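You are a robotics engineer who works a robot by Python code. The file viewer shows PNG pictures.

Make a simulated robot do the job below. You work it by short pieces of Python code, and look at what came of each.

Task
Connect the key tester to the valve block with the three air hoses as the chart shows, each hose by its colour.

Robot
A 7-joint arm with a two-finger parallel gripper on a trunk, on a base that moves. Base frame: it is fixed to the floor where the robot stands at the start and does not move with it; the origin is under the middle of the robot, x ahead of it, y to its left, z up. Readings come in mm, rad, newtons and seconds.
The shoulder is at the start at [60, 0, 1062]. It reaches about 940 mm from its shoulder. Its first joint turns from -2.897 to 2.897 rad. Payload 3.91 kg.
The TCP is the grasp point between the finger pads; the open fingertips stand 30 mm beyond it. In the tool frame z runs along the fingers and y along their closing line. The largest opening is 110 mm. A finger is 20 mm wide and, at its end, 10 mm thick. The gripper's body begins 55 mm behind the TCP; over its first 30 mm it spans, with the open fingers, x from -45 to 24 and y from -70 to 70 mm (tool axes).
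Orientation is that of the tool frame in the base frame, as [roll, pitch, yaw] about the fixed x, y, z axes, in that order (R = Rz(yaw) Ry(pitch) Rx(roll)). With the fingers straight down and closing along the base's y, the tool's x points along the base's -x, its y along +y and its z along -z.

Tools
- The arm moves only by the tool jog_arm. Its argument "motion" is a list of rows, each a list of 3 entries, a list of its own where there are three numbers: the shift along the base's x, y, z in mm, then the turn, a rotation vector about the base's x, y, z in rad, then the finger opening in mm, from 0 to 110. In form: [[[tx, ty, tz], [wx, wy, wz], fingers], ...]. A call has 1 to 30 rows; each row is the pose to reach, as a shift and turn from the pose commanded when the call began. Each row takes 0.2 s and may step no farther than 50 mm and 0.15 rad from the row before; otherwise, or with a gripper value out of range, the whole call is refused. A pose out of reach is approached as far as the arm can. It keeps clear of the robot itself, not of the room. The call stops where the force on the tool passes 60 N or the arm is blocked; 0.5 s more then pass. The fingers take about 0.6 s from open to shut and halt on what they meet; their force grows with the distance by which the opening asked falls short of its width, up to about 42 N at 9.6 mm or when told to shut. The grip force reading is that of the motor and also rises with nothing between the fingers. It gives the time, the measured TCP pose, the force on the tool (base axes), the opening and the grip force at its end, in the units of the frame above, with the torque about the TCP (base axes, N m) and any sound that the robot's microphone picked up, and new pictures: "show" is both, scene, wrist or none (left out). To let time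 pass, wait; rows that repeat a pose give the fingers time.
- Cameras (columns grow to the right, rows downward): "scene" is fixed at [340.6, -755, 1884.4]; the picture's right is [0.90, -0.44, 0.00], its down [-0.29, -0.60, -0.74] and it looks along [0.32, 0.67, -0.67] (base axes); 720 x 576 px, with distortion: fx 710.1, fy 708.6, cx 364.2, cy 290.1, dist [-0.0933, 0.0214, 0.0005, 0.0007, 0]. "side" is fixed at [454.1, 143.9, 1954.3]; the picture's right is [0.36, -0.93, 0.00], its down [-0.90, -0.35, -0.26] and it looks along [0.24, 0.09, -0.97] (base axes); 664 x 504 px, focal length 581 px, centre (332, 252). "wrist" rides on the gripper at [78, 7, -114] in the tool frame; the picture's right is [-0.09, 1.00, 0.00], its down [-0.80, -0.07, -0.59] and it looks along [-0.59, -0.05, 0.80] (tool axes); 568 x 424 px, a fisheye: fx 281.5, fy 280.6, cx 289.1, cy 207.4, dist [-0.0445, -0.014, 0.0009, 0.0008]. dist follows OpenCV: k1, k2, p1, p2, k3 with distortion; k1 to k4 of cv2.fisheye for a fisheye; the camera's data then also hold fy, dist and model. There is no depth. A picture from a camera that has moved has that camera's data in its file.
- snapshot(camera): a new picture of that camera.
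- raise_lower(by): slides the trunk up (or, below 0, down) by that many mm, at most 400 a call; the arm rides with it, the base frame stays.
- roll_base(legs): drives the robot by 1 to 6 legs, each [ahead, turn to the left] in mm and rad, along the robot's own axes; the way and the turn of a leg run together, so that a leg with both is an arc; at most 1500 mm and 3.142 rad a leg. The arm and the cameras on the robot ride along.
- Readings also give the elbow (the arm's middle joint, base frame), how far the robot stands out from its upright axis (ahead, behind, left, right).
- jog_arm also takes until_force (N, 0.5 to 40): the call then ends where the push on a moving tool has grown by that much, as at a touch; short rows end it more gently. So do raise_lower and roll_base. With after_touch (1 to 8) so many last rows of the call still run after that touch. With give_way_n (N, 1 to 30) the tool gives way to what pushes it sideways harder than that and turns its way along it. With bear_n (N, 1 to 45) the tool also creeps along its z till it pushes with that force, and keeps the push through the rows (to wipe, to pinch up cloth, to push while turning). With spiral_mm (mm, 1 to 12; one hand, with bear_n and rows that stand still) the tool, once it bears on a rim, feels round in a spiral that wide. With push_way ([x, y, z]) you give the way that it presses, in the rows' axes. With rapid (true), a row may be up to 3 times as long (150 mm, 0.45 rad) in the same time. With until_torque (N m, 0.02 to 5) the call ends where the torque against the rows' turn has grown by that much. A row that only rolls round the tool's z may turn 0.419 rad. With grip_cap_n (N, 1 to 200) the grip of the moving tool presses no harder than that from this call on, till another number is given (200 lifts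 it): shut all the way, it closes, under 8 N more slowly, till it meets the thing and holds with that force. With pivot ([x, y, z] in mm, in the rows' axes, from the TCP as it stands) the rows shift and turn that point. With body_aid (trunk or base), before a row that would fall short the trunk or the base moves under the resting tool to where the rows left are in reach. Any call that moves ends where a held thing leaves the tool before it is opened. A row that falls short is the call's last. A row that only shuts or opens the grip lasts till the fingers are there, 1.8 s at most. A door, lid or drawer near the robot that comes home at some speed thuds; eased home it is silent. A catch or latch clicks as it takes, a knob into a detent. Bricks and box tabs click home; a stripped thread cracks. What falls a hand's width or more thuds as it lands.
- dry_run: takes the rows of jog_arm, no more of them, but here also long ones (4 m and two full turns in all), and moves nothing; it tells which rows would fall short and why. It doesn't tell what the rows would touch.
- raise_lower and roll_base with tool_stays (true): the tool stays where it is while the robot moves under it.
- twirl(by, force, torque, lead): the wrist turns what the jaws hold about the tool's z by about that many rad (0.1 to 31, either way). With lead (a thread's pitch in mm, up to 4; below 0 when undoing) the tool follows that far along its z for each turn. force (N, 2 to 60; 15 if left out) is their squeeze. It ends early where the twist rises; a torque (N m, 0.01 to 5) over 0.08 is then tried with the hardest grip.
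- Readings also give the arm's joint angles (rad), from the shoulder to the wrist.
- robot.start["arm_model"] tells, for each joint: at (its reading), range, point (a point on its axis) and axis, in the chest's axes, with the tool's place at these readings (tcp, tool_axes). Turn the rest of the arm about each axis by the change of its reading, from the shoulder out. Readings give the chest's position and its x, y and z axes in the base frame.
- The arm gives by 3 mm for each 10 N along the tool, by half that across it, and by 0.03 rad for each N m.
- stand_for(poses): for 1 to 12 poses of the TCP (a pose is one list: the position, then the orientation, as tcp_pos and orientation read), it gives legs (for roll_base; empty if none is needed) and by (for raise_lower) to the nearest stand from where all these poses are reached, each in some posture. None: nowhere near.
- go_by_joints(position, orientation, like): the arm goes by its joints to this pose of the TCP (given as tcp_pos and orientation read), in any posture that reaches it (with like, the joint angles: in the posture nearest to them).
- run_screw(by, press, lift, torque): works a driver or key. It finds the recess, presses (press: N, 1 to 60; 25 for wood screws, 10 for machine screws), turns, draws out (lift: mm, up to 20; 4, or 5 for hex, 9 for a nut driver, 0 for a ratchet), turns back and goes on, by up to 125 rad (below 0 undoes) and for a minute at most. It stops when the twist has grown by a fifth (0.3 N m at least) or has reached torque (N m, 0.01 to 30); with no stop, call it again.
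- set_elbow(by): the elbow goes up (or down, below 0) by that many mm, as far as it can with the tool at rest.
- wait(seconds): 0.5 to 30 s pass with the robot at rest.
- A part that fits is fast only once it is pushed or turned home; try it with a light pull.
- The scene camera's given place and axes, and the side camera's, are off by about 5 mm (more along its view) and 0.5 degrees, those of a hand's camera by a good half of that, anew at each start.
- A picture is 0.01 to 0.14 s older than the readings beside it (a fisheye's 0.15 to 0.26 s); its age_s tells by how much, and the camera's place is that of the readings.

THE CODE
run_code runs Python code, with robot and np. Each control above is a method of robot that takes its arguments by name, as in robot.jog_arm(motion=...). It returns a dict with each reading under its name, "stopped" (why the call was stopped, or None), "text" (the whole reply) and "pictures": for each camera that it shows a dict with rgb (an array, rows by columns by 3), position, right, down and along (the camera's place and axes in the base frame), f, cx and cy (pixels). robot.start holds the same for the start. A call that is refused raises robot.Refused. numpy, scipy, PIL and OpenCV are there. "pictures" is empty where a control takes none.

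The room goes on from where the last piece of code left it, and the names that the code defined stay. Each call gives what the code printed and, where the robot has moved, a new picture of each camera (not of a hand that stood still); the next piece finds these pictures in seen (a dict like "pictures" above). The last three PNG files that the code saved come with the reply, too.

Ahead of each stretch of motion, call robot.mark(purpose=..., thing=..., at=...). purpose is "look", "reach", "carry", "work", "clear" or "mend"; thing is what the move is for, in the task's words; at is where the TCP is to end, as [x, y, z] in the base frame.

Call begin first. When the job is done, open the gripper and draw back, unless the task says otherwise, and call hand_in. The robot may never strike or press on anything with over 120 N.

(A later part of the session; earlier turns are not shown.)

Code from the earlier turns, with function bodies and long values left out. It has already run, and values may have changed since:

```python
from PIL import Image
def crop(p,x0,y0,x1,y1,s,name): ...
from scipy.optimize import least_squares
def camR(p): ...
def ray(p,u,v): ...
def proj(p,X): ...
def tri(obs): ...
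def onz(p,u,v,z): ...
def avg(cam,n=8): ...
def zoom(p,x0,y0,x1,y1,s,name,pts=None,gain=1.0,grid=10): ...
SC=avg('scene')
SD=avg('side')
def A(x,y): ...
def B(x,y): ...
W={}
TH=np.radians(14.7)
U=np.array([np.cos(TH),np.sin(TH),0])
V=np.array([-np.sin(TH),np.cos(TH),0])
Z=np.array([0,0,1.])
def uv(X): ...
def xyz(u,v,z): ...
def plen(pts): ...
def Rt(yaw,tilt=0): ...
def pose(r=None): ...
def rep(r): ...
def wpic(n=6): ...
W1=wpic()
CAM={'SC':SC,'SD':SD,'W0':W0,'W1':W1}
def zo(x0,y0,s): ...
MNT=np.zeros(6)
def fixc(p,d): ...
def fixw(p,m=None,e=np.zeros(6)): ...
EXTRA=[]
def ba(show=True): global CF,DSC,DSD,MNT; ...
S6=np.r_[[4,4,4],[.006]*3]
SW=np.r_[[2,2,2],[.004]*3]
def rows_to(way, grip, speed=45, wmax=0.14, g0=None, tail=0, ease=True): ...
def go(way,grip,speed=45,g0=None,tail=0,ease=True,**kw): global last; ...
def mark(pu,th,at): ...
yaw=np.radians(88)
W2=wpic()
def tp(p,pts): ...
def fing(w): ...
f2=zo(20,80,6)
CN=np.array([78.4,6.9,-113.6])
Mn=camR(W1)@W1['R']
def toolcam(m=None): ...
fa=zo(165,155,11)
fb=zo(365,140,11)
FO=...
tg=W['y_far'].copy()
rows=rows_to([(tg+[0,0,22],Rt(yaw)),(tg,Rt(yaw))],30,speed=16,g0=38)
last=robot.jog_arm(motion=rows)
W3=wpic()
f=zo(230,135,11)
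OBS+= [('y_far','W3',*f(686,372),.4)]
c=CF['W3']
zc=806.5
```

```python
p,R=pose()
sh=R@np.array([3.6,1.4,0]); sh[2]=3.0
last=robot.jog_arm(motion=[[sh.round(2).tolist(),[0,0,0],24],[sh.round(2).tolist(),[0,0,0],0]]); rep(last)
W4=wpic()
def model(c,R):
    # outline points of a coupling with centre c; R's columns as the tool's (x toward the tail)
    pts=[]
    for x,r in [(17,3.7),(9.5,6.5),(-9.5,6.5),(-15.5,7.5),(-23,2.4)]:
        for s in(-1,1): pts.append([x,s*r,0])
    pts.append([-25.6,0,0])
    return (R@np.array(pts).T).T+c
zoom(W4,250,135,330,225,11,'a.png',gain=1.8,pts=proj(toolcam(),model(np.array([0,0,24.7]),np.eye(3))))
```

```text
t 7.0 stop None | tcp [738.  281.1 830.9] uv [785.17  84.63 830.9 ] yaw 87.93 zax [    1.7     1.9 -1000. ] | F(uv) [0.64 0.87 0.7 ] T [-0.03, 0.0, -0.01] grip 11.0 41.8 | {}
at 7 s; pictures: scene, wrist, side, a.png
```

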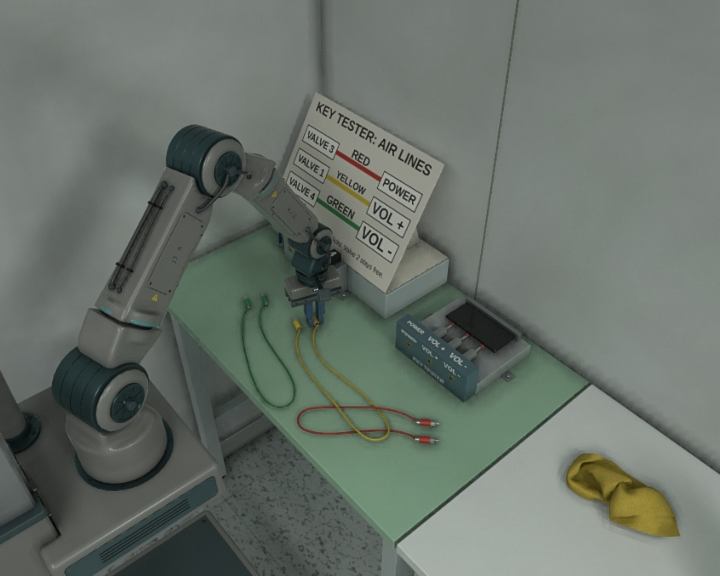

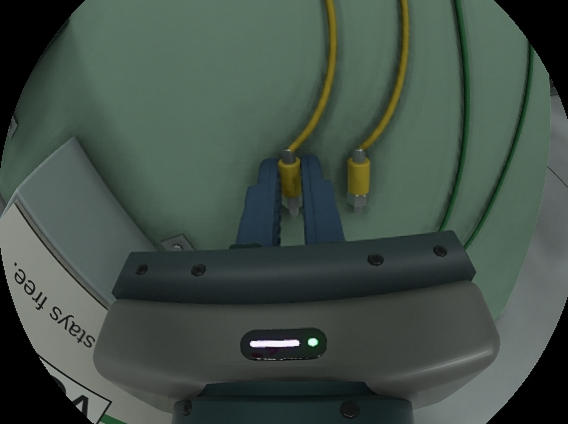

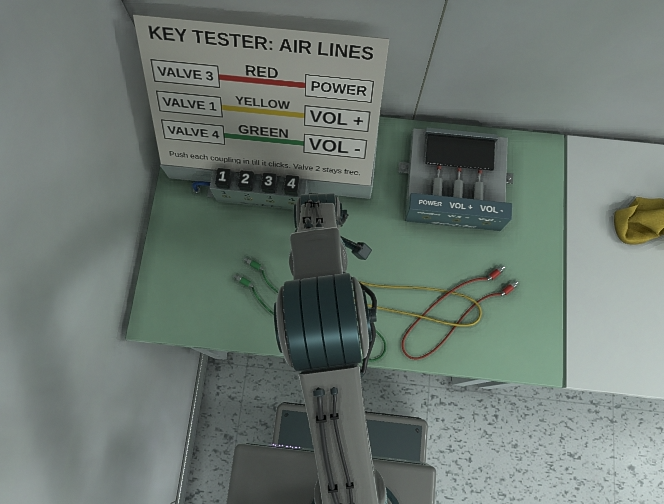

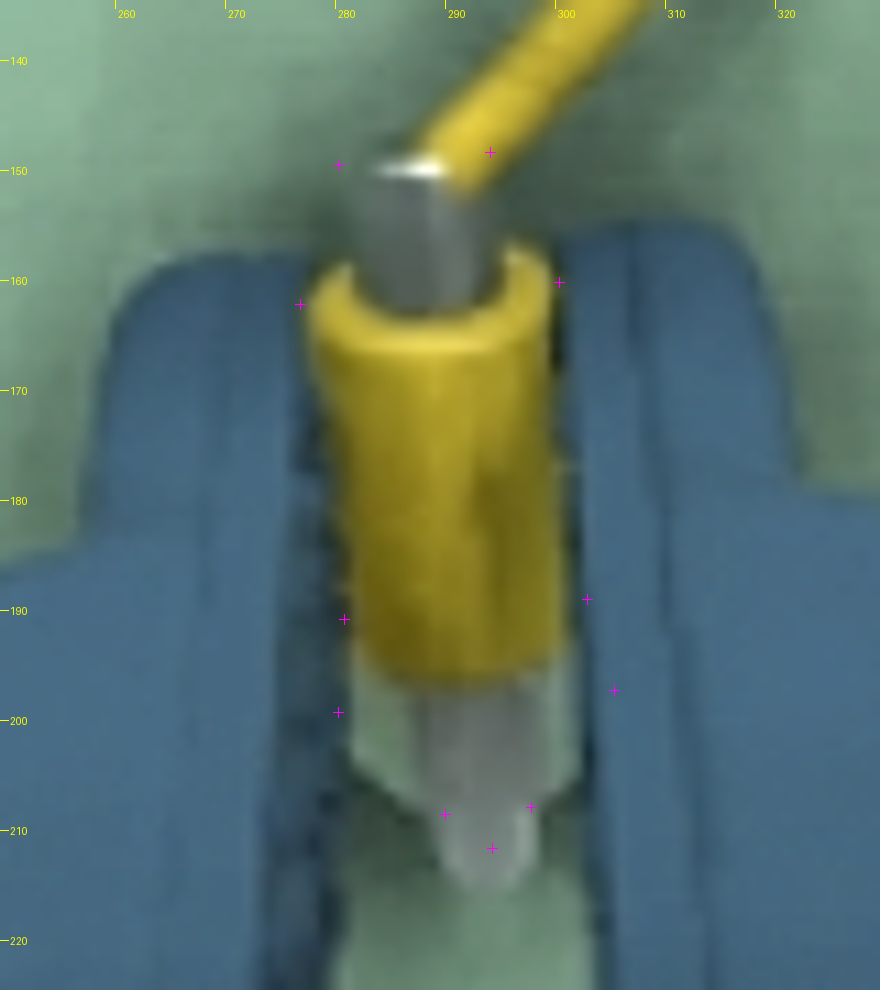

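```python
p,R=pose()
mark('carry','yellow hose to VOL +',W['vp']-U*16+[0,0,24.5])
tg=xyz(815,-183,884)
go([(p+[0,0,30]-V*12,Rt(np.radians(82))),(xyz(792,-70,895),Rt(np.radians(42))),(tg,Rt(TH))],0,speed=35)
W5=wpic()
zoom(W5,160,130,430,260,5,'a.png',gain=1.8,pts=proj(fixw(W5),[W[k] for k in ['pow','vp','vm','tcornerBL','tcornerBR']]))
```

```text
t 9.9 stop None | tcp [833.6  28.8 884.7] uv [ 813.62 -183.68  884.7 ] yaw 14.82 zax [    0.2    -0.6 -1000. ] | F(uv) [ 0.07 -0.53 -0.2 ] T [0.02, 0.0, 0.02] grip 11.0 41.8 | {}
at 10 s; pictures: scene, wrist, side, a.png
```

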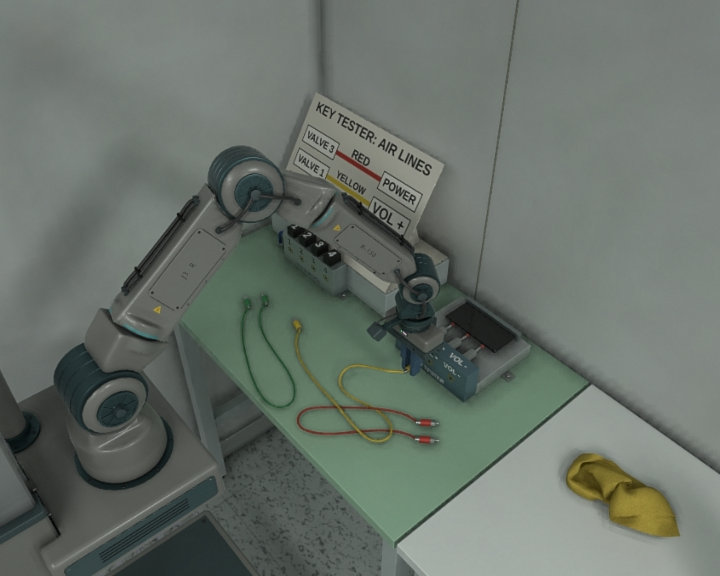

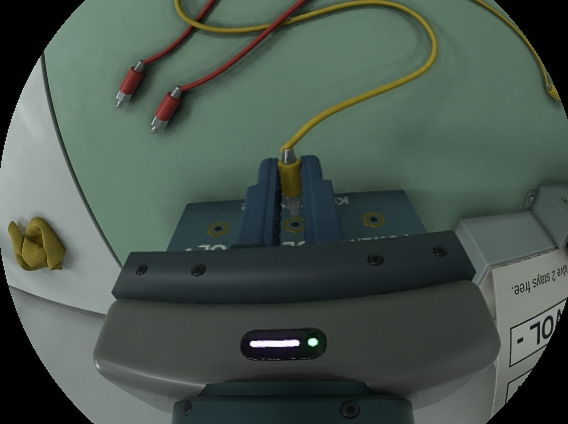

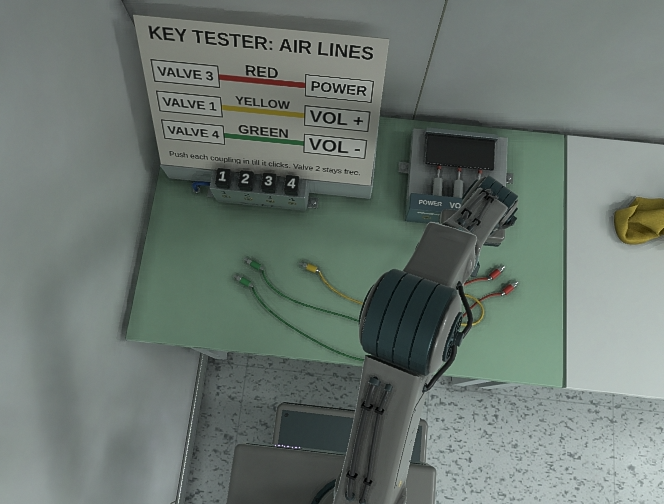

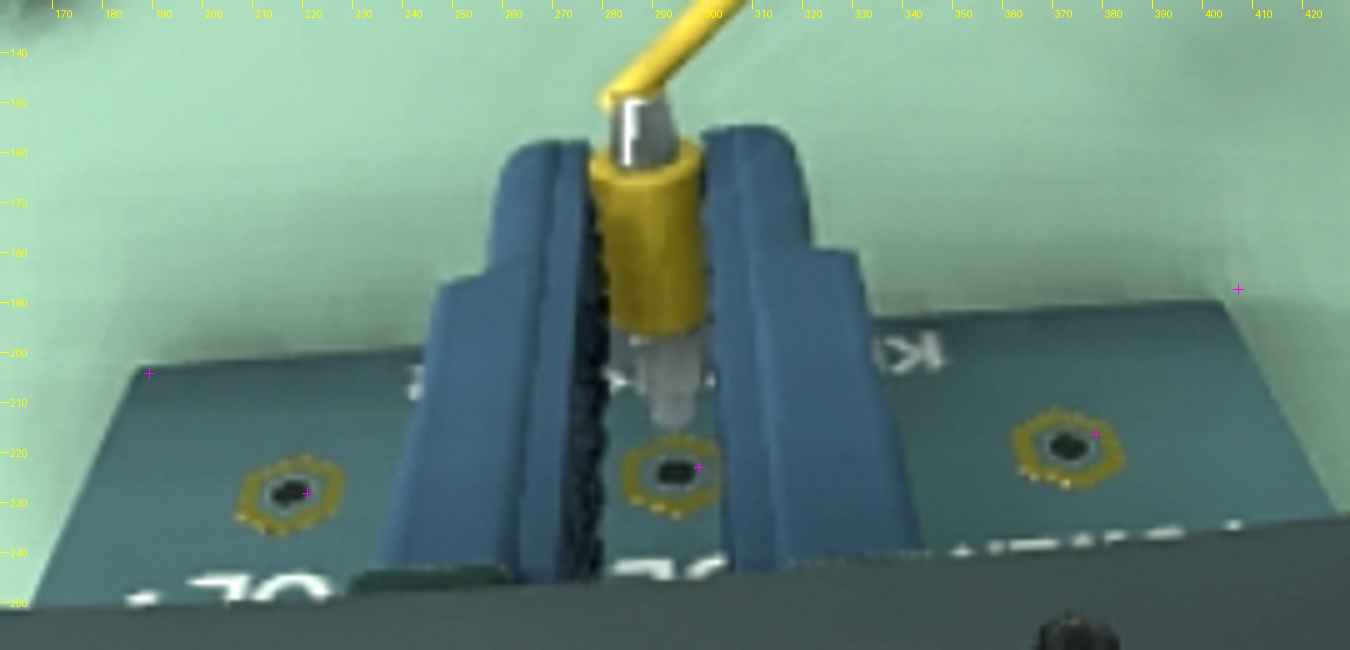

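```python
def dark(p,u,v,r=5,ry=None,it=3):
    g=p['rgb'].astype(float).mean(2); ry=ry or r
    for _ in range(it):
        yy,xx=np.mgrid[int(round(v))-12:int(round(v))+13,int(round(u))-12:int(round(u))+13]
        m=((xx-u)/r)**2+((yy-v)/ry)**2<=1; a=g[yy,xx]
        lo,hi=a[m].min(),np.percentile(a[m],80); w=np.clip(lo+.7*(hi-lo)-a,0,None)*m
        u,v=(w*xx).sum()/w.sum(),(w*yy).sum()/w.sum()
    return u,v
def blob(p,u,v,col,r=22):
    a=p['rgb'].astype(float); R_,G_,B_=a[...,0],a[...,1],a[...,2]
    s={'r':(R_-G_)/(R_+G_+10)>0.12,'y':((R_+G_)/2-B_)/(R_+G_+B_+10)>0.19,'g':(G_-R_)/(R_+G_+10)>0.24}[col].astype(np.uint8)
    return s
def setobs(n,c,q,s):
    OBS[:]=[o for o in OBS if not(o[0]==n and o[1]==c)]; OBS.append((n,c,float(q[0]),float(q[1]),s))
CAM['W5']=W5
for n,q in {'vm':(217.3,227.7),'vp':(294.5,224),'pow':(373,218.5)}.items():
    q=dark(W5,*q,5.5,4); print(n,q); setobs(n,'W5',q,.2)
for n in ['vm','vp','pow','v1','v2','v3','v4']:
    o=[o for o in OBS if o[0]==n and o[1]=='SC'][0]; q=dark(SC,o[2],o[3],2.2); print(n,o[2:4],q); setobs(n,'SC',q,.25)
f=zo(160,130,5)
setobs('tcornerBR','W5',f(138,367),.7); setobs('tcornerBL','W5',f(1222,299),.7)
zoom(W5,105,50,200,140,11,'a.png',gain=1.5,pts=proj(fixw(W5),[W['r_far'],W['r_near']]))
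a=zoom(SD,415,205,505,230,14,None,gain=1.8,pts=[o[2:4] for o in OBS if o[1]=='SD']);b=zoom(SD,212,185,302,215,14,None,gain=1.8,pts=[o[2:4] for o in OBS if o[1]=='SD'])
im=Image.new('RGB',(1260,770));im.paste(a,(0,0));im.paste(b,(0,350));im.save('b.png')
ba()
print(W5['R'].T@(W5['position']-W5['tcp']),W4['R'].T@(W4['position']-W4['tcp']))
```

```text
vm (np.float64(217.6969449150067), np.float64(228.06974706466502))
vp (np.float64(294.77891356634774), np.float64(224.0666931068011))
pow (np.float64(373.1326037330469), np.float64(219.00704981871894))
vm (450.25, 377.5) (np.float64(450.0729927007299), np.float64(377.83315954118865))
vp (428.75, 360.25) (np.float64(428.55965708522444), np.float64(360.6688855269793))
pow (408.0, 343.75) (np.float64(408.11226114649685), np.float64(344.2157643312102))
v1 (289.75, 249.0) (np.float64(289.8611806797854), np.float64(249.3509838998211))
v2 (301.0, 258.0) (np.float64(301.1842105263158), np.float64(258.5263157894737))
v3 (313.0, 267.5) (np.float64(313.0295081967212), np.float64(267.8508196721312))
v4 (325.25, 277.25) (np.float64(325.2687344913152), np.float64(277.6560794044665))
cost 51.1 mount [ 2.06  1.05 -0.27] [ 0.15 -0.13  0.72] sd [0.49 0.39 0.7 ] SC [ 0.57 -1.4   0.28 -0.07 -0.88 -1.  ] SD [ 0.35 -0.02 -1.25  0.34 -0.18 -1.12]
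chartboxB [911.09  -8.1  797.14] [1.92 1.65 3.02]
chartboxT [911.18  -6.88 871.92] [1.98 1.93 3.36]
g_far [741.62 209.19 805.77] [0.83 1.21 0.73]
g_near [705.19 225.92 805.85] [0.83 1.23 0.72]
pow [ 868.09 -126.59  837.97] [0.76 0.76 0.95]
r_far [ 772.07 -273.5   805.89] [0.97 0.75 0.72]
r_near [ 743.11 -301.62  806.13] [0.98 0.75 0.71]
screwT [ 983.68 -298.57  803.06] [2.28 1.62 3.3 ]
screwV [885.92 107.97 801.98] [1.87 2.23 3.35]
tcornerBL [869.56 -87.66 799.27] [1.59 1.68 2.76]
tcornerBR [ 867.83 -284.89  797.56] [1.72 1.04 2.26]
tcornerTL [869.97 -86.76 874.04] [1.84 1.7  3.14]
tcornerTR [ 866.93 -283.17  878.96] [1.89 1.45 2.86]
v1 [870.32 283.15 836.29] [1.02 1.46 1.04]
v2 [869.82 237.82 836.29] [0.97 1.35 1.04]
v3 [869.51 192.68 836.3 ] [0.92 1.26 1.04]
v4 [869.52 147.47 836.3 ] [0.9  1.19 1.04]
vBR [869.84 119.71 803.78] [1.83 2.04 3.05]
vTR [870.98 120.1  876.26] [1.72 1.95 2.66]
vm [ 866.11 -245.33  837.91] [0.92 0.65 0.95]
vp [ 867.03 -185.93  837.99] [0.83 0.62 0.96]
y_far [783.86  84.4  806.03] [0.46 0.76 0.54]
y_near [746.07  95.79 806.06] [0.56 0.85 0.69]
[  78.08    5.48 -112.2 ] [  79.02    8.06 -113.37]
at 10 s; pictures: a.png, b.png
```

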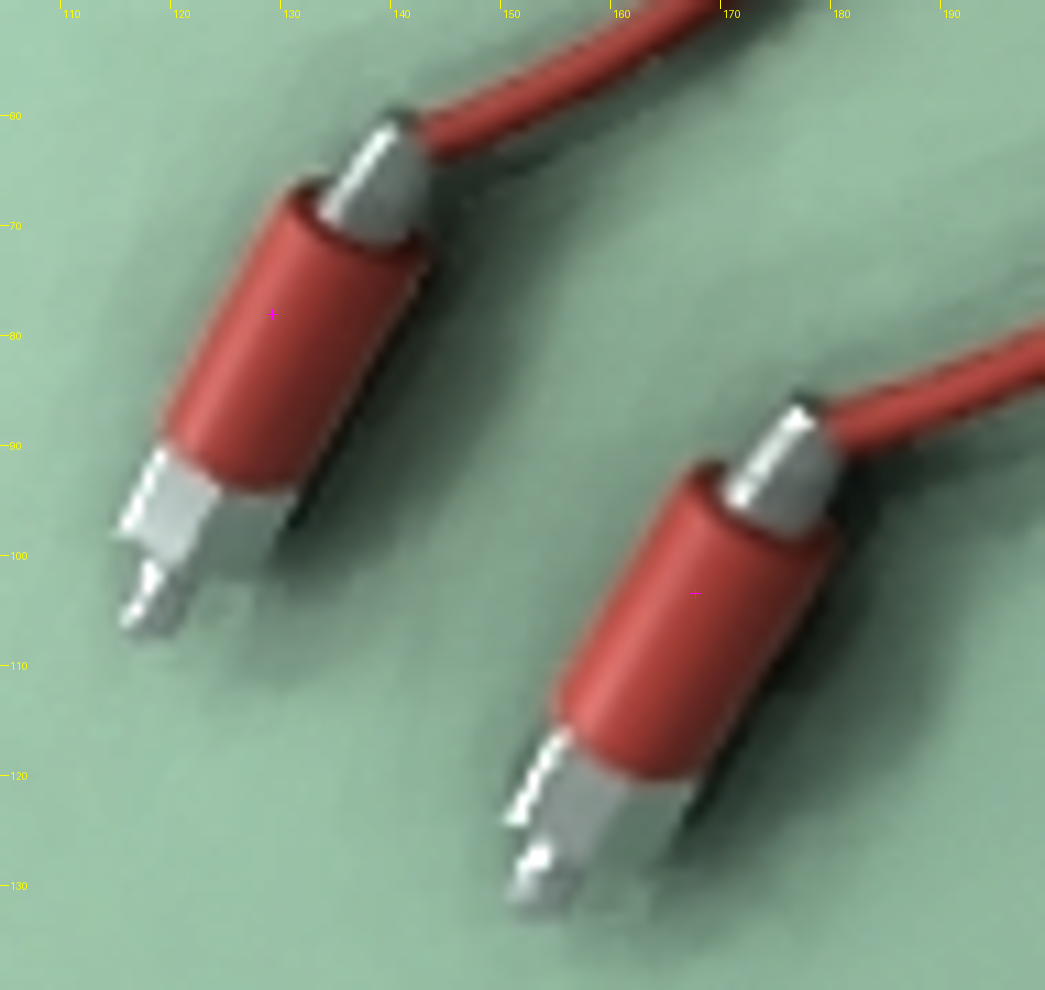

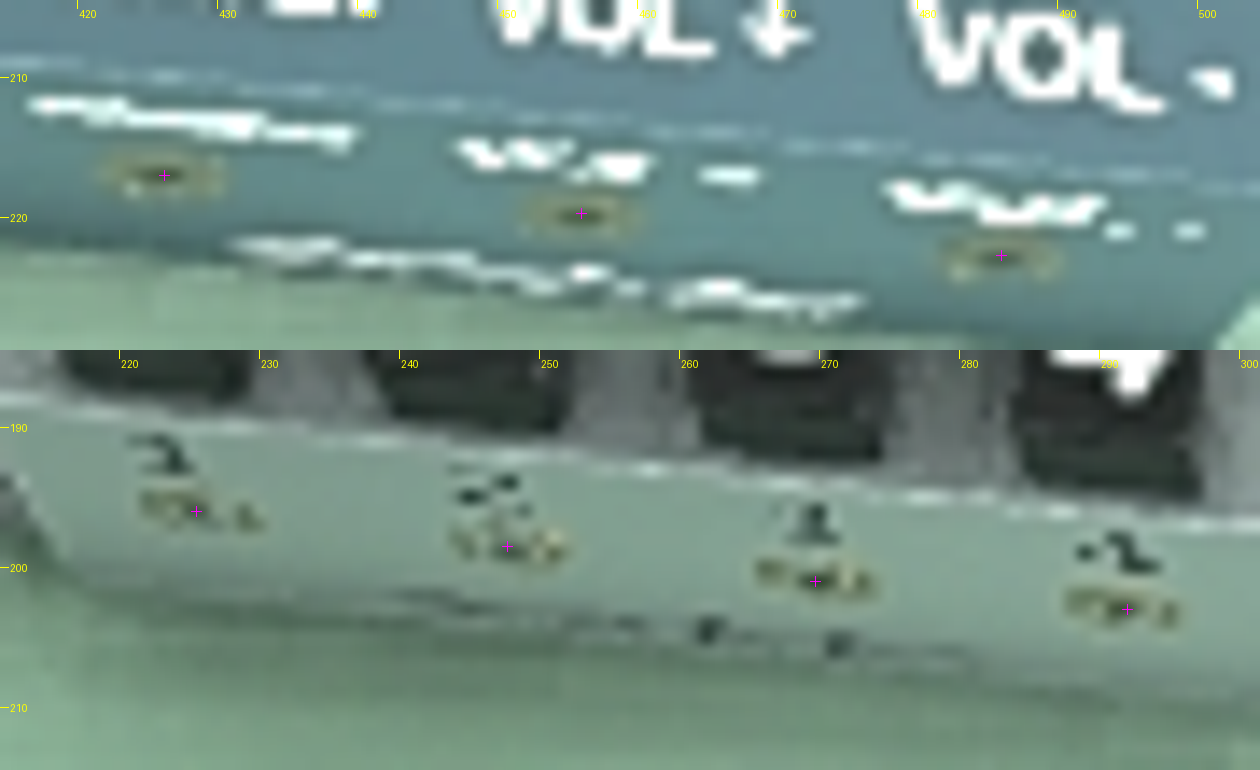

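```python
def fuse(p):
    # mean of the two noisy pose readings
    q=dict(p); q['position']=0.5*(np.array(p['position'])+p['tcp']+p['R']@CN0); return q
CN0=np.array([78.7,6.9,-113.2])
for k in CAM:
    if k[0]=='W' and not CAM[k].get('fused'): CAM[k]=fuse(CAM[k]); CAM[k]['fused']=1
CN=CN0.copy(); SE=np.r_[[.5]*3,[.0012]*3]
f=zo(105,50,11)
setobs('r_near','W5',f(293,335),.5); setobs('r_far','W5',f(695,622),.5)
def edge_rows(p,cols,v0,half=5):
    g=p['rgb'].astype(float)[...,1]; out=[]
    for c,v in zip(cols,v0):
        v=int(round(v)); a=g[v-half:v+half+1,c-1:c+2].mean(1); d=np.abs(np.diff(a)); i=d.argmax(); i0,i1=max(0,i-1),min(len(d),i+2)
        out.append((c,v-half+.5+(d[i0:i1]*np.arange(i0,i1)).sum()/d[i0:i1].sum()))
    return np.array(out)
cols=list(range(192,240,6))+list(range(340,400,6))
E=edge_rows(W5,cols,np.interp(cols,[187,403],[203,189]))
ba(show=['pow','vp','vm','v1','v3','v4','r_far','y_far','y_near'])
c=CF['W5']
Xe=np.array([uv(onz(c,u_,v_,800)) for u_,v_ in E]); pf=np.polyfit(Xe[:,1],Xe[:,0],1); print(pf,np.degrees(pf[0]),(Xe[:,0]-np.polyval(pf,Xe[:,1])).std())
for n in['pow','vp','vm']:
    o=[o for o in OBS if o[0]==n and o[1]=='W5'][0]; O,D=ray(c,o[2],o[3]); O=uv(O);D=uv(D)
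    t=(np.polyval(pf,O[1])-O[0])/(D[0]-pf[0]*D[1]); print(n,O+t*D)
zoom(W5,355,180,415,235,18,'a.png',gain=2)
```

```text
cost 48.1 mount [ 1.65  0.86 -0.93] [ 0.16 -0.06  0.56] sd [0.5  0.39 0.68] SC [ 0.54 -1.43  0.42 -0.11 -1.07 -0.72] SD [ 0.16 -0.09 -0.94  0.45 -0.23 -0.85]
pow [ 867.78 -125.86  838.95] [0.78 0.75 0.98]
r_far [ 773.03 -272.57  805.45] [0.85 0.67 0.77]
v1 [870.08 284.75 836.09] [1.05 1.46 1.1 ]
v3 [869.43 194.17 836.1 ] [0.95 1.25 1.11]
v4 [869.54 148.9  836.11] [0.92 1.19 1.11]
vm [ 866.24 -244.87  838.92] [0.94 0.64 0.97]
vp [ 866.97 -185.33  838.96] [0.86 0.63 0.98]
y_far [784.1   85.61 805.65] [0.5  0.76 0.65]
y_near [745.96  96.84 805.75] [0.6  0.84 0.78]
[  0.02 871.33] 0.9418451914925654 1.3111985496622567
pow [ 869.27 -125.4   837.33]
vp [ 868.28 -185.47  837.44]
vm [ 867.3  -245.45  837.55]
at 10 s; pictures: a.png
```

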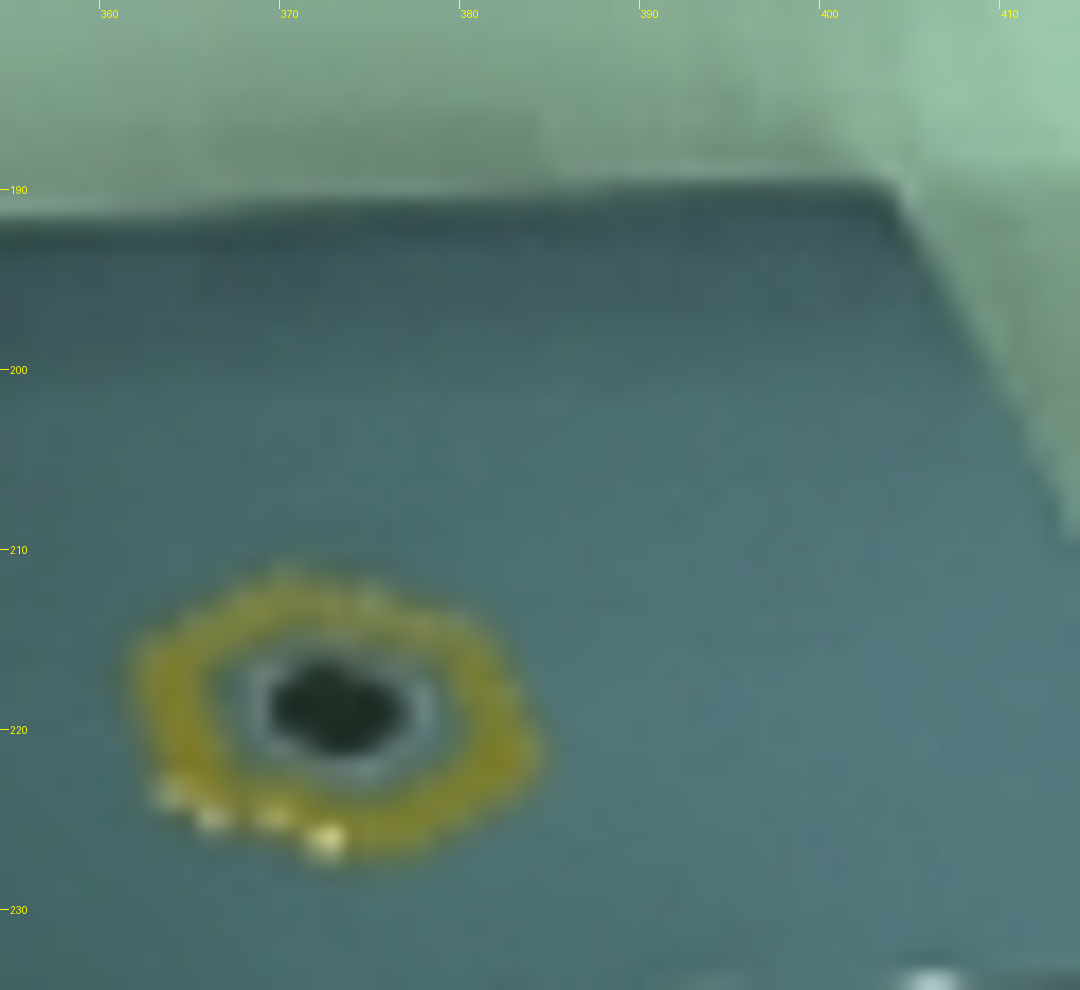

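```python
rs=Xe[:,0]-np.polyval(pf,Xe[:,1]); print(rs)
ok=np.abs(rs-np.median(rs))<1; pf=np.polyfit(Xe[ok,1],Xe[ok,0],1); print(pf,np.degrees(pf[0]))
S={}
for n in['pow','vp','vm']:
    o=[o for o in OBS if o[0]==n and o[1]=='W5'][0]; O,D=ray(c,o[2],o[3]); O=uv(O);D=uv(D)
    t=(np.polyval(pf,O[1])-O[0])/(D[0]-pf[0]*D[1]); S[n]=O+t*D; print(n,S[n])
YT=np.radians(14.0); AX=np.array([np.cos(YT),np.sin(YT),0])
sock=xyz(868,-185.4,837.8)
tg=sock-AX*(26+6)+[0,0,24.4]
go([(tg-AX*7+[0,0,4],Rt(YT)),(tg,Rt(YT))],0,speed=12)
W6=wpic(); W6=fuse(W6); W6['fused']=1
print(tg-pose()[0])
zoom(W6,255,140,335,245,10,'a.png',gain=2,pts=proj(toolcam(),model(np.array([0,0,24.4]),np.eye(3))))
SC6=avg('scene',6); zoom(SC6,390,335,460,400,14,'b.png',gain=1.8)
```

```text
[ 0.03 -0.08 -0.46 -0.07  0.22 -0.73 -0.34 -0.04  4.02  3.1  -0.88 -0.55 -0.42 -0.87 -0.68 -0.46 -0.94 -0.85]
[  0.01 870.19] 0.7283747045371044
pow [ 868.59 -125.65  838.14]
vp [ 867.83 -185.44  837.97]
vm [ 867.07 -245.33  837.82]
t 11.0 stop None | tcp [854.5  33.9 862.9] uv [ 835.13 -184.05  862.9 ] yaw 14.36 zax [    2.6    -2.  -1000. ] | F(uv) [-0.05  0.22 -0.4 ] T [-0.01, 0.04, 0.01] grip 11.0 41.8 | {}
[ 1.09 -0.71 -0.7 ]
at 11 s; pictures: scene, wrist, side, a.png, b.png
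```

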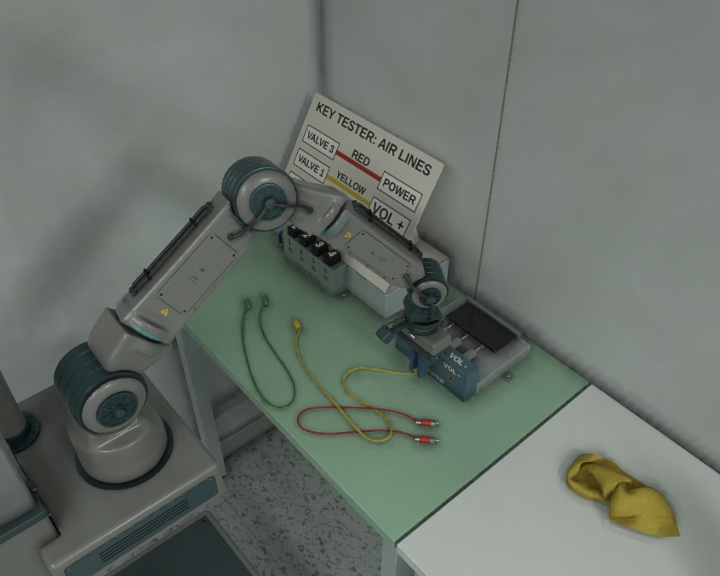

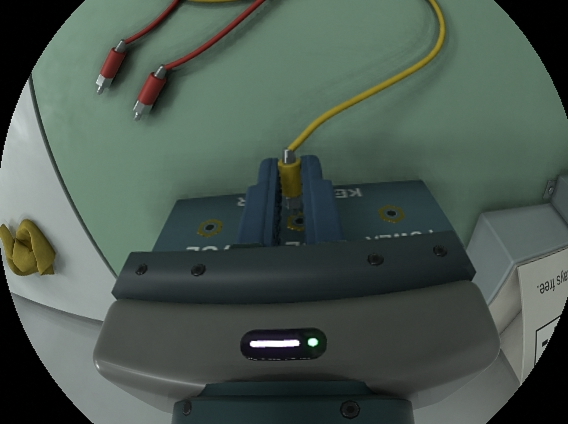

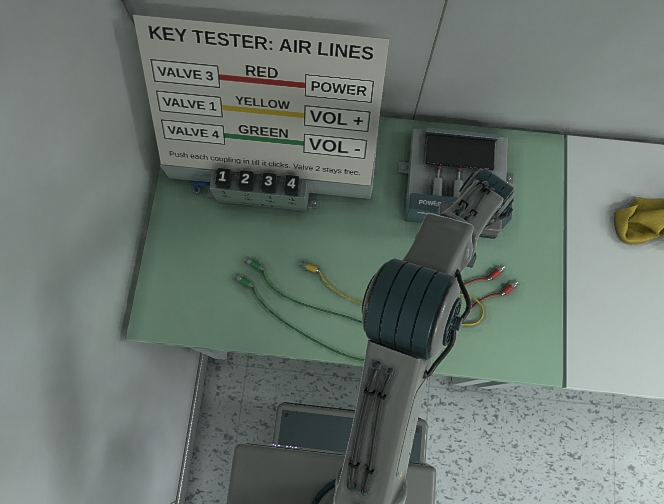

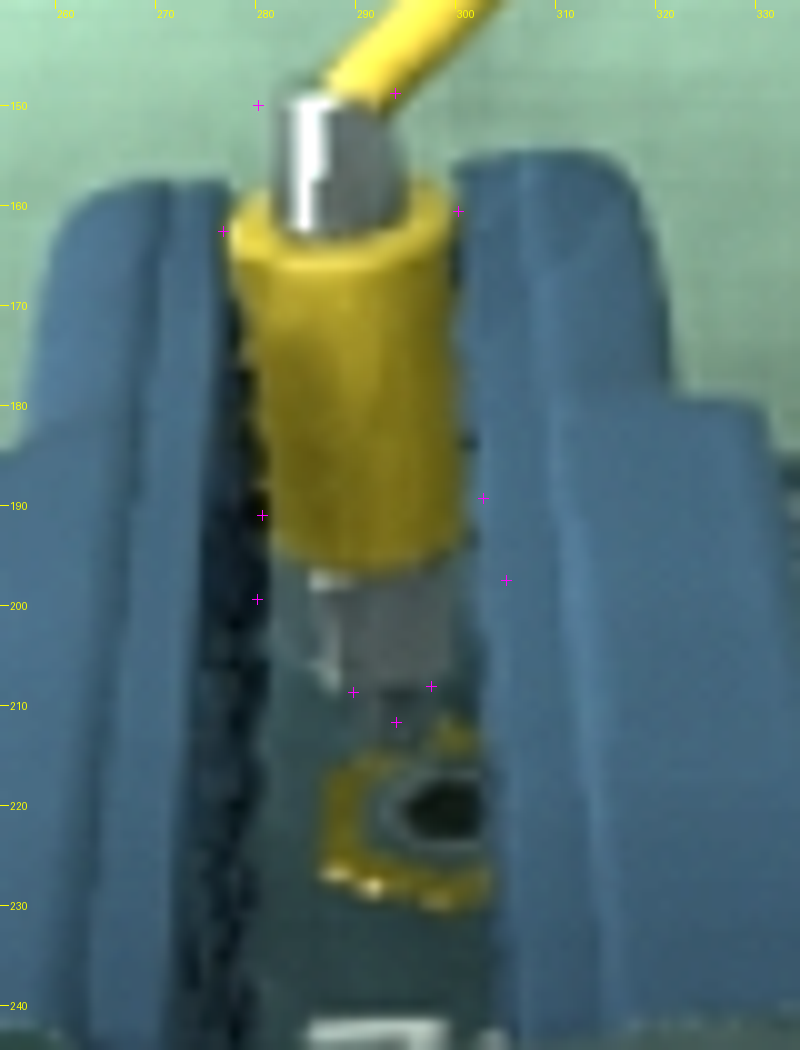

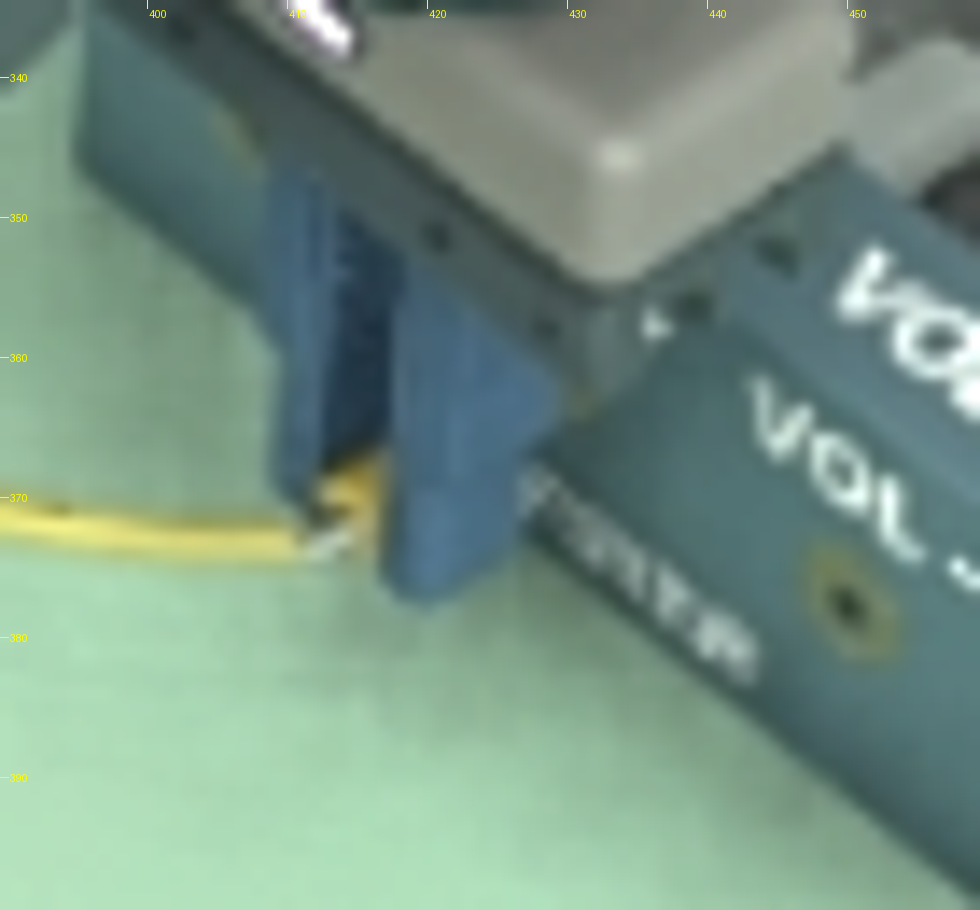

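```python
print(W6['age_s'],dark(W6,210,228,6,4.5),dark(W6,391,213,6,4.5))
r0=last
last=robot.wait(seconds=0.5); rep(last)
print(r0['joint angles'],last['joint angles'],r0['chest position'],last['chest position'],r0['robot x, y, heading'],last['robot x, y, heading'])
W7=fuse(wpic()); W7['fused']=1
print(W7['age_s'],dark(W7,210,228,6,4.5),dark(W7,391,213,6,4.5))
print(proj(fixw(W7),[xyz(*S[k]) for k in ['vm','pow']]))
```

```text
0.235 (np.float64(209.40549325532263), np.float64(226.9609946367626)) (np.float64(390.97703357274094), np.float64(212.8629530649741))
t 11.6 stop None | tcp [854.5  33.8 863. ] uv [ 835.11 -184.14  863.  ] yaw 14.36 zax [    2.6    -2.  -1000. ] | F(uv) [-0.42 -0.82 -0.8 ] T [0.03, -0.02, 0.0] grip 11.0 41.9 | {}
[0.014, 0.838, -0.379, 1.597, 0.398, 0.782, -0.559] [0.014, 0.838, -0.379, 1.597, 0.398, 0.782, -0.56] [231.4, 29.5, 1062.1] [231.5, 29.5, 1062.1] [233.6, 29.5, 0.25] [233.6, 29.5, 0.25]
0.243 (np.float64(209.54935391386056), np.float64(226.82164167717374)) (np.float64(390.8021994678164), np.float64(212.61470578328678))
[[204.   226.16]
 [385.03 213.76]]
at 12 s; pictures: scene, wrist, side
```

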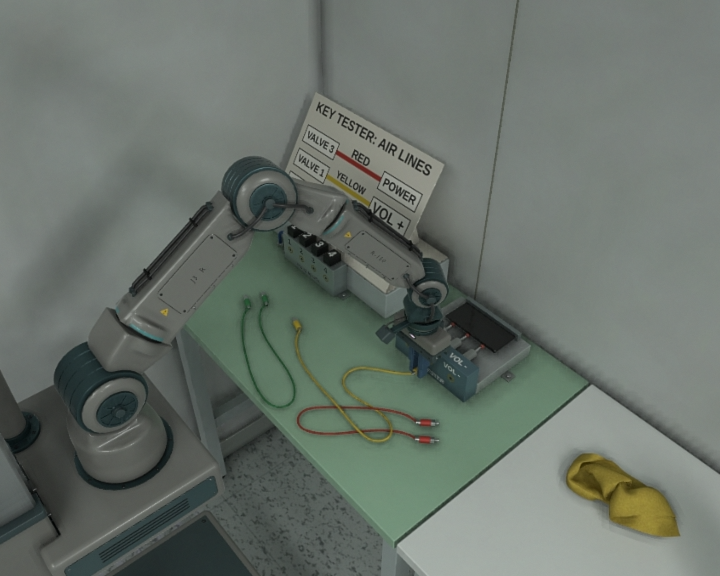

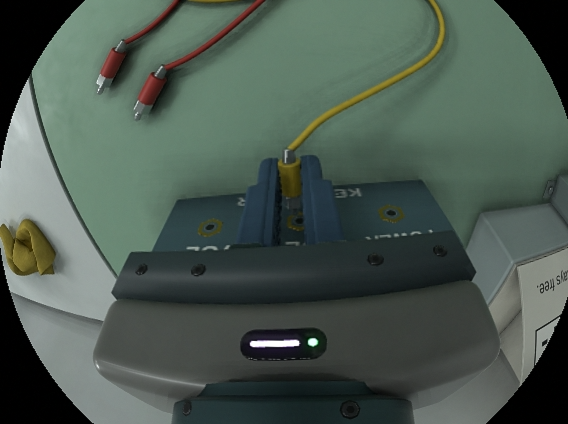

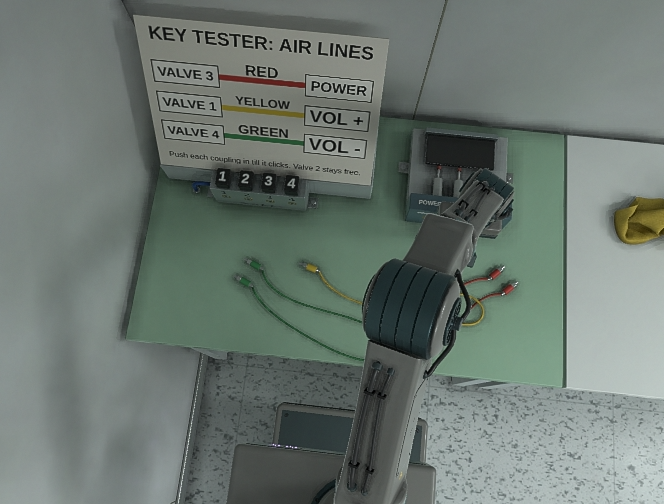

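```python
CAM['W7']=W7
qs={'vm':dark(W7,210,228,6,4.5),'pow':dark(W7,391,213,6,4.5)}
for n,q in qs.items(): setobs(n,'W7',q,.2)
# pictures taken right at the end of a move may lag: loosen their poses
LOOSE={'W2':5,'W5':5,'W3':2}
import inspect
def ba(show=True):
    global MNT,CF,DSC,DSD
    names=sorted({o[0] for o in OBS}); ws=[c for c in CAM if c[0]=='W']
    for n in names:
        if n not in W: W[n]=tri([(CAM[o[1]],o[2],o[3]) for o in OBS if o[0]==n])[0]
    x0=np.r_[np.zeros(18+6*len(ws)),np.concatenate([W[n] for n in names])]
    by={c:[o for o in OBS if o[1]==c] for c in CAM}
    def un(x):
        C={'SC':fixc(SC,x[:6]*S6),'SD':fixc(SD,x[6:12]*S6)}
        for i,c in enumerate(ws): C[c]=fixw(CAM[c],x[12:18]*SW,x[18+6*i:24+6*i]*SE*LOOSE.get(c,1))
        Pn=dict(zip(names,x[18+6*len(ws):].reshape(-1,3))); return C,Pn
    def res(x):
        C,Pn=un(x); r=[x[:18+6*len(ws)]]
        for c,os_ in by.items():
            if os_: r.append(((np.atleast_2d(proj(C[c],[Pn[o[0]] for o in os_]))-np.array([o[2:4] for o in os_]))/np.array([o[4] for o in os_])[:,None]).ravel())
        for g in EXTRA: r.append(np.atleast_1d(g(Pn,x[12:18]*SW)))
        return np.concatenate(r)
    s=least_squares(res,x0,loss='soft_l1',f_scale=2)
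    CF,Pn=un(s.x); W.update(Pn); MNT=s.x[12:18]*SW; DSC=s.x[:6]*S6; DSD=s.x[6:12]*S6
    cov=np.linalg.inv(s.jac.T@s.jac); sd=np.sqrt(np.diag(cov))
    print('cost',round(s.cost,1),'mount',MNT[:3],np.degrees(MNT[3:]),'sd',sd[12:15]*SW[:3])
    for i,c in enumerate(ws): e=s.x[18+6*i:24+6*i]*SE*LOOSE.get(c,1); print('  ',c,uv(e[:3]),uv(e[3:])*1000)
    for o in OBS:
        e=proj(CF[o[1]],W[o[0]])-o[2:4]
        if np.abs(e).max()>2.5*o[4]: print(' outlier',o[:2],e)
    for i,n in enumerate(names):
        if show is True or n in show: print(n,uv(W[n]),sd[18+6*len(ws)+3*i:][:3])
KEY=['pow','vp','vm','v1','v3','v4','r_far','r_near','y_far','y_near','g_far','g_near']
ba(KEY)
tc=toolcam()
for pitch in(59.5,60,60.5):
    (o,d1),(o,d2)=ray(tc,*qs['vm']),ray(tc,*qs['pow'])
    zw=W7['R'].T@Z
    a=d1/(d1@-zw);b=d2/(d2@-zw); h=2*pitch/np.linalg.norm(a-b); print(pitch,o+h*(a+b)/2,np.degrees(np.arctan2((b-a)[0],(b-a)[1])))
cols=list(range(182,232,6))+list(range(366,418,6))
E=edge_rows(W7,cols,np.interp(cols,[178,421],[200,179]),4)
c=CF['W7']
Xe=np.array([uv(onz(c,u_,v_,800)) for u_,v_ in E]); pf=np.polyfit(Xe[:,1],Xe[:,0],1); print(pf,np.degrees(pf[0]),(Xe[:,0]-np.polyval(pf,Xe[:,1])))
for n in qs:
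    O,D=ray(c,*qs[n]); O=uv(O);D=uv(D)
    t=(np.polyval(pf,O[1])-O[0])/(D[0]-pf[0]*D[1]); print(n,O+t*D)
print('tip',[ (lambda o,d:o+d*(24.4-o[2])/d[2])(*ray(tc,u_,v_)) for u_,v_ in [(293.2,213),(287.8,161)]])
```

```text
cost 31.9 mount [ 1.38  0.33 -0.15] [ 0.08 -0.13  0.4 ] sd [0.47 0.39 0.66]
   W0 [ 0.11 -0.15  0.01] [-0.3  -0.14 -0.69]
   W1 [0.24 0.16 0.03] [ 0.49 -0.6   0.19]
   W2 [-1.66 -0.8   1.47] [-0.45  2.54 -4.51]
   W3 [0.47 2.47 0.94] [ 1.69 -0.34  0.15]
   W5 [-0.57  3.37  1.65] [-5.51  5.67 10.26]
   W7 [-0.39 -0.5   0.24] [-0.5   0.13 -0.2 ]
g_far [740.38 211.87 805.65] [1.02 1.4  0.76]
g_near [703.84 228.38 805.73] [1.02 1.44 0.75]
pow [ 867.78 -122.32  837.97] [0.74 0.77 0.88]
r_far [ 773.78 -270.56  805.64] [0.8  0.71 0.72]
r_near [ 744.85 -298.51  805.68] [0.84 0.75 0.72]
v1 [868.35 286.23 836.74] [1.23 1.65 1.05]
v3 [868.04 195.81 836.75] [1.11 1.41 1.06]
v4 [868.28 150.66 836.76] [1.06 1.32 1.06]
vm [ 867.69 -241.91  837.97] [0.85 0.67 0.87]
vp [ 867.72 -182.06  837.97] [0.8  0.68 0.89]
y_far [783.66  87.11 805.85] [0.76 0.99 0.58]
y_near [745.25  98.28 805.98] [0.83 1.06 0.73]
59.5 [-31.88   2.8   23.43] 0.5002463692311315
60 [-32.83   2.76  24.58] 0.5002463692311315
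60.5 [-33.77   2.72  25.73] 0.5002463692311315
[  0.   868.01] 0.07857404173250354 [ 0.15 -0.24 -0.06  0.32 -0.27  0.13 -0.2  -0.07  0.3  -0.17  0.15 -0.2  -0.05  0.14 -0.11  0.2  -0.23  0.21]
vm [ 867.68 -241.84  837.96]
pow [ 867.84 -122.32  837.92]
tip [array([-26.45,  -0.66,  24.4 ]), array([ 9.83, -0.48, 24.4 ])]
at 12 s; pictures: none, as the robot has not moved
```

```python
def jog(rows,**kw):
    global last
    last=robot.jog_arm(motion=[[np.round(np.array(r[0],float),2).tolist(),np.round(np.array(r[1],float),5).tolist(),float(r[2])] for r in rows],**kw); rep(last); return last
def rest():
    global last
    last=robot.wait(seconds=0.5); p=fuse(wpic()); p['fused']=1; return p
O3=np.zeros(3)
def pair(p,qa,qb,dist,frac=.5):
    tc=toolcam(); (o,d1),(o,d2)=ray(tc,*qa),ray(tc,*qb); zw=p['R'].T@Z
    a=d1/(d1@-zw);b=d2/(d2@-zw); h=dist/np.linalg.norm(a-b)
    return o+h*(a+(b-a)*frac),np.degrees(np.arctan2((b-a)[0],(b-a)[1]))
YT=np.radians(14.6); AX=np.array([np.cos(YT),np.sin(YT),0]); LT=np.cross(Z,AX)
jog([(AX*3+LT*3.3,[0,0,0.004],0)])
W8=rest(); rep(last)
qa,qb=dark(W8,205,224,6,4.5),dark(W8,387,209,6,4.5); print(qa,qb,pair(W8,qa,qb,119.7))
zoom(W8,255,140,335,245,10,'a.png',gain=2.2)
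```

```text
t 12.3 stop None | tcp [858.   38.1 862.7] uv [ 839.58 -180.87  862.7 ] yaw 14.36 zax [    2.6    -2.  -1000. ] | F(uv) [ 0.29 -0.08 -0.2 ] T [0.02, 0.01, 0.01] grip 11.0 42.1 | {}
t 12.8 stop None | tcp [858.   38.1 862.8] uv [ 839.58 -180.87  862.8 ] yaw 14.36 zax [    2.6    -2.  -1000. ] | F(uv) [ 0.17 -0.15 -0.6 ] T [0.01, 0.0, -0.02] grip 11.0 41.3 | {}
(np.float64(203.6094037671718), np.float64(222.3880942265024)) (np.float64(386.6606640405177), np.float64(208.01594447570815)) (array([-28.72,  -0.51,  24.57]), np.float64(0.4888124601635518))
at 13 s; pictures: scene, wrist, side, a.png
```

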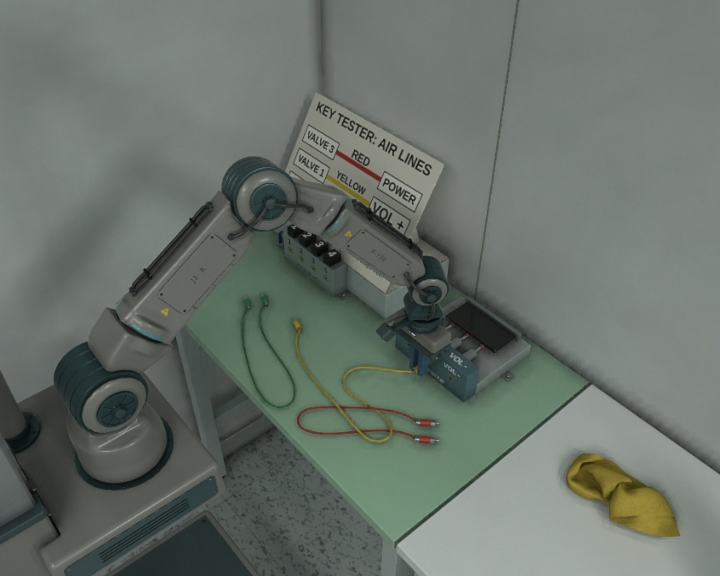

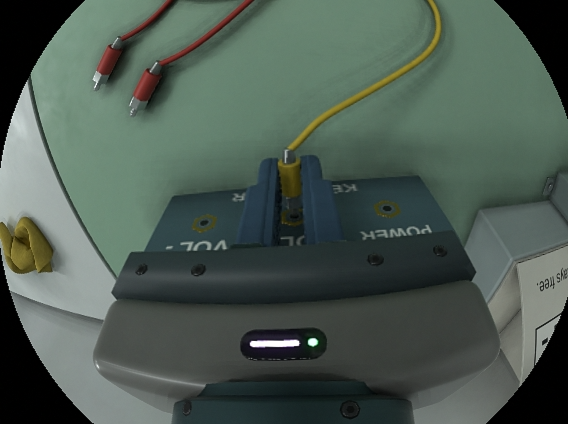

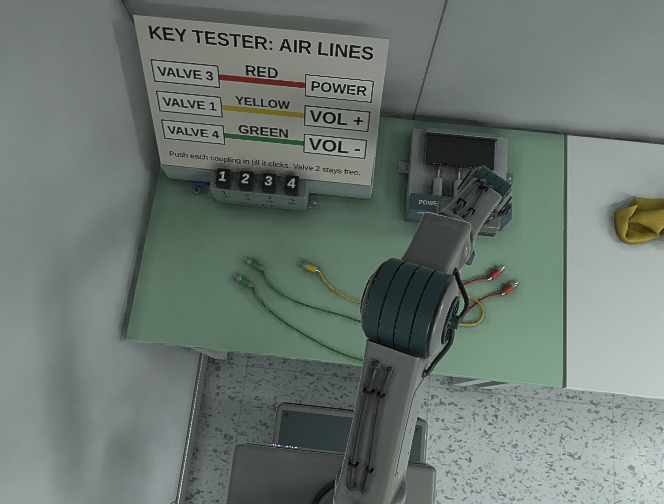

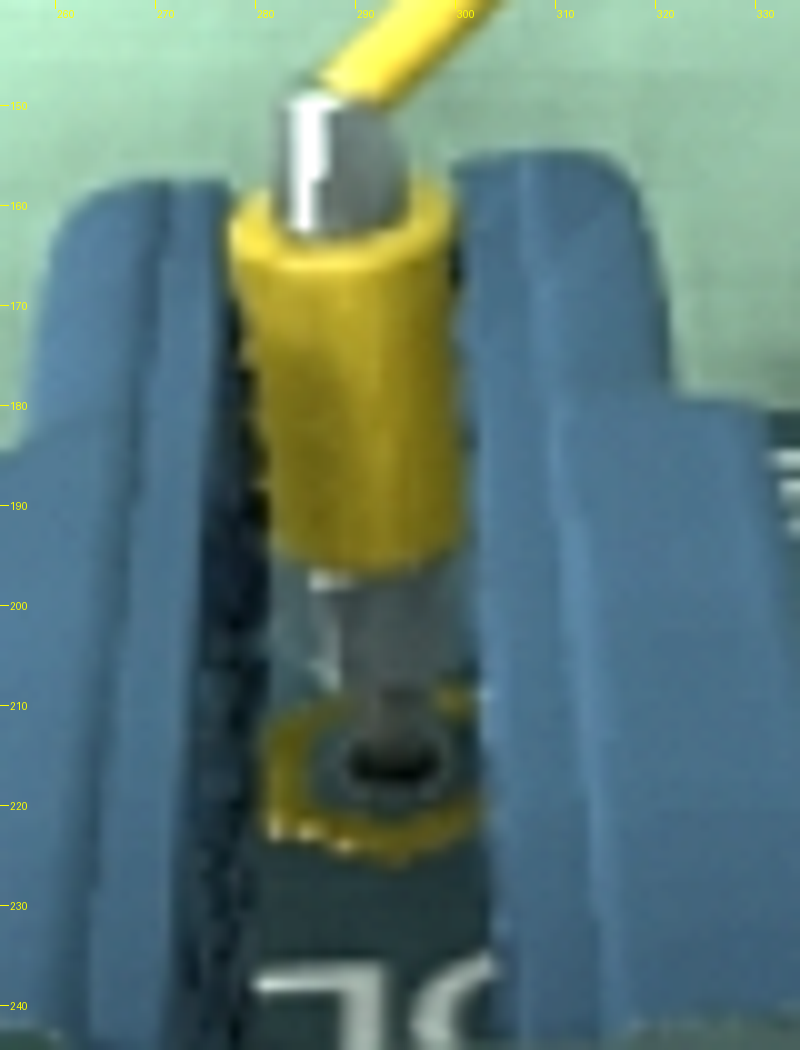

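```python
mark('work','yellow hose into VOL +',pose()[0]+AX*12.5)
r=jog([(AX*s,O3,0) for s in np.arange(2,16.1,2)],until_force=20); print(r['text'])
W9=rest(); rep(last)
qa,qb=dark(W9,201,210,7,5),dark(W9,389,195,7,5); print(qa,qb,pair(W9,qa,qb,119.7))
zoom(W9,255,140,335,245,10,'a.png',gain=2.2)
```

```text
t 14.7 stop None | tcp [868.8  41.3 863.4] uv [ 850.84 -180.52  863.4 ] yaw 14.13 zax [ -11.5   -3.3 -999.9] | F(uv) [-10.16  -0.12   1.8 ] T [-0.09, 0.25, -0.02] grip 11.0 41.7 | {'heard': 'snap'}
clock: 14.7
tcp_pos: [868.8, 41.3, 863.4]
orientation: [3.142, -0.012, -2.895]
force: [-9.8, -2.7, 1.8]
wrist_torque: [-0.09, 0.25, -0.02]
grip_width: 11.0
grasp_force: 41.7
joint angles: [0.01, 0.871, -0.38, 1.525, 0.389, 0.831, -0.529]
elbow: [597.9, 105.7, 1280.7]
joints allow a turn about the tool's z of: [4.014, -3.491]
trunk travel left (down, up): [-507.0, 103.0]
robot x, y, heading: [233.5, 29.5, 0.25]
stands out: [679.0, 250.0, 258.0, 258.0]
chest position: [232.8, 29.7, 1062.2]
chest axes: [[0.968, 0.2509, 0.0009], [-0.2509, 0.968, 0.0], [-0.0009, -0.0002, 1.0]]
heard: snap
t 15.2 stop None | tcp [868.9  41.3 863.5] uv [ 850.94 -180.54  863.5 ] yaw 14.13 zax [ -11.2   -4.5 -999.9] | F(uv) [-10.62   0.1    1.4 ] T [-0.07, 0.17, -0.01] grip 11.0 42.2 | {}
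(np.float64(199.87423856809076), np.float64(209.8064189753004)) (np.float64(389.08031332578327), np.float64(194.26047565118918)) (array([-18.19,  -0.06,  24.64]), np.float64(0.5257277431709849))
at 15 s; pictures: scene, wrist, side, a.png
```

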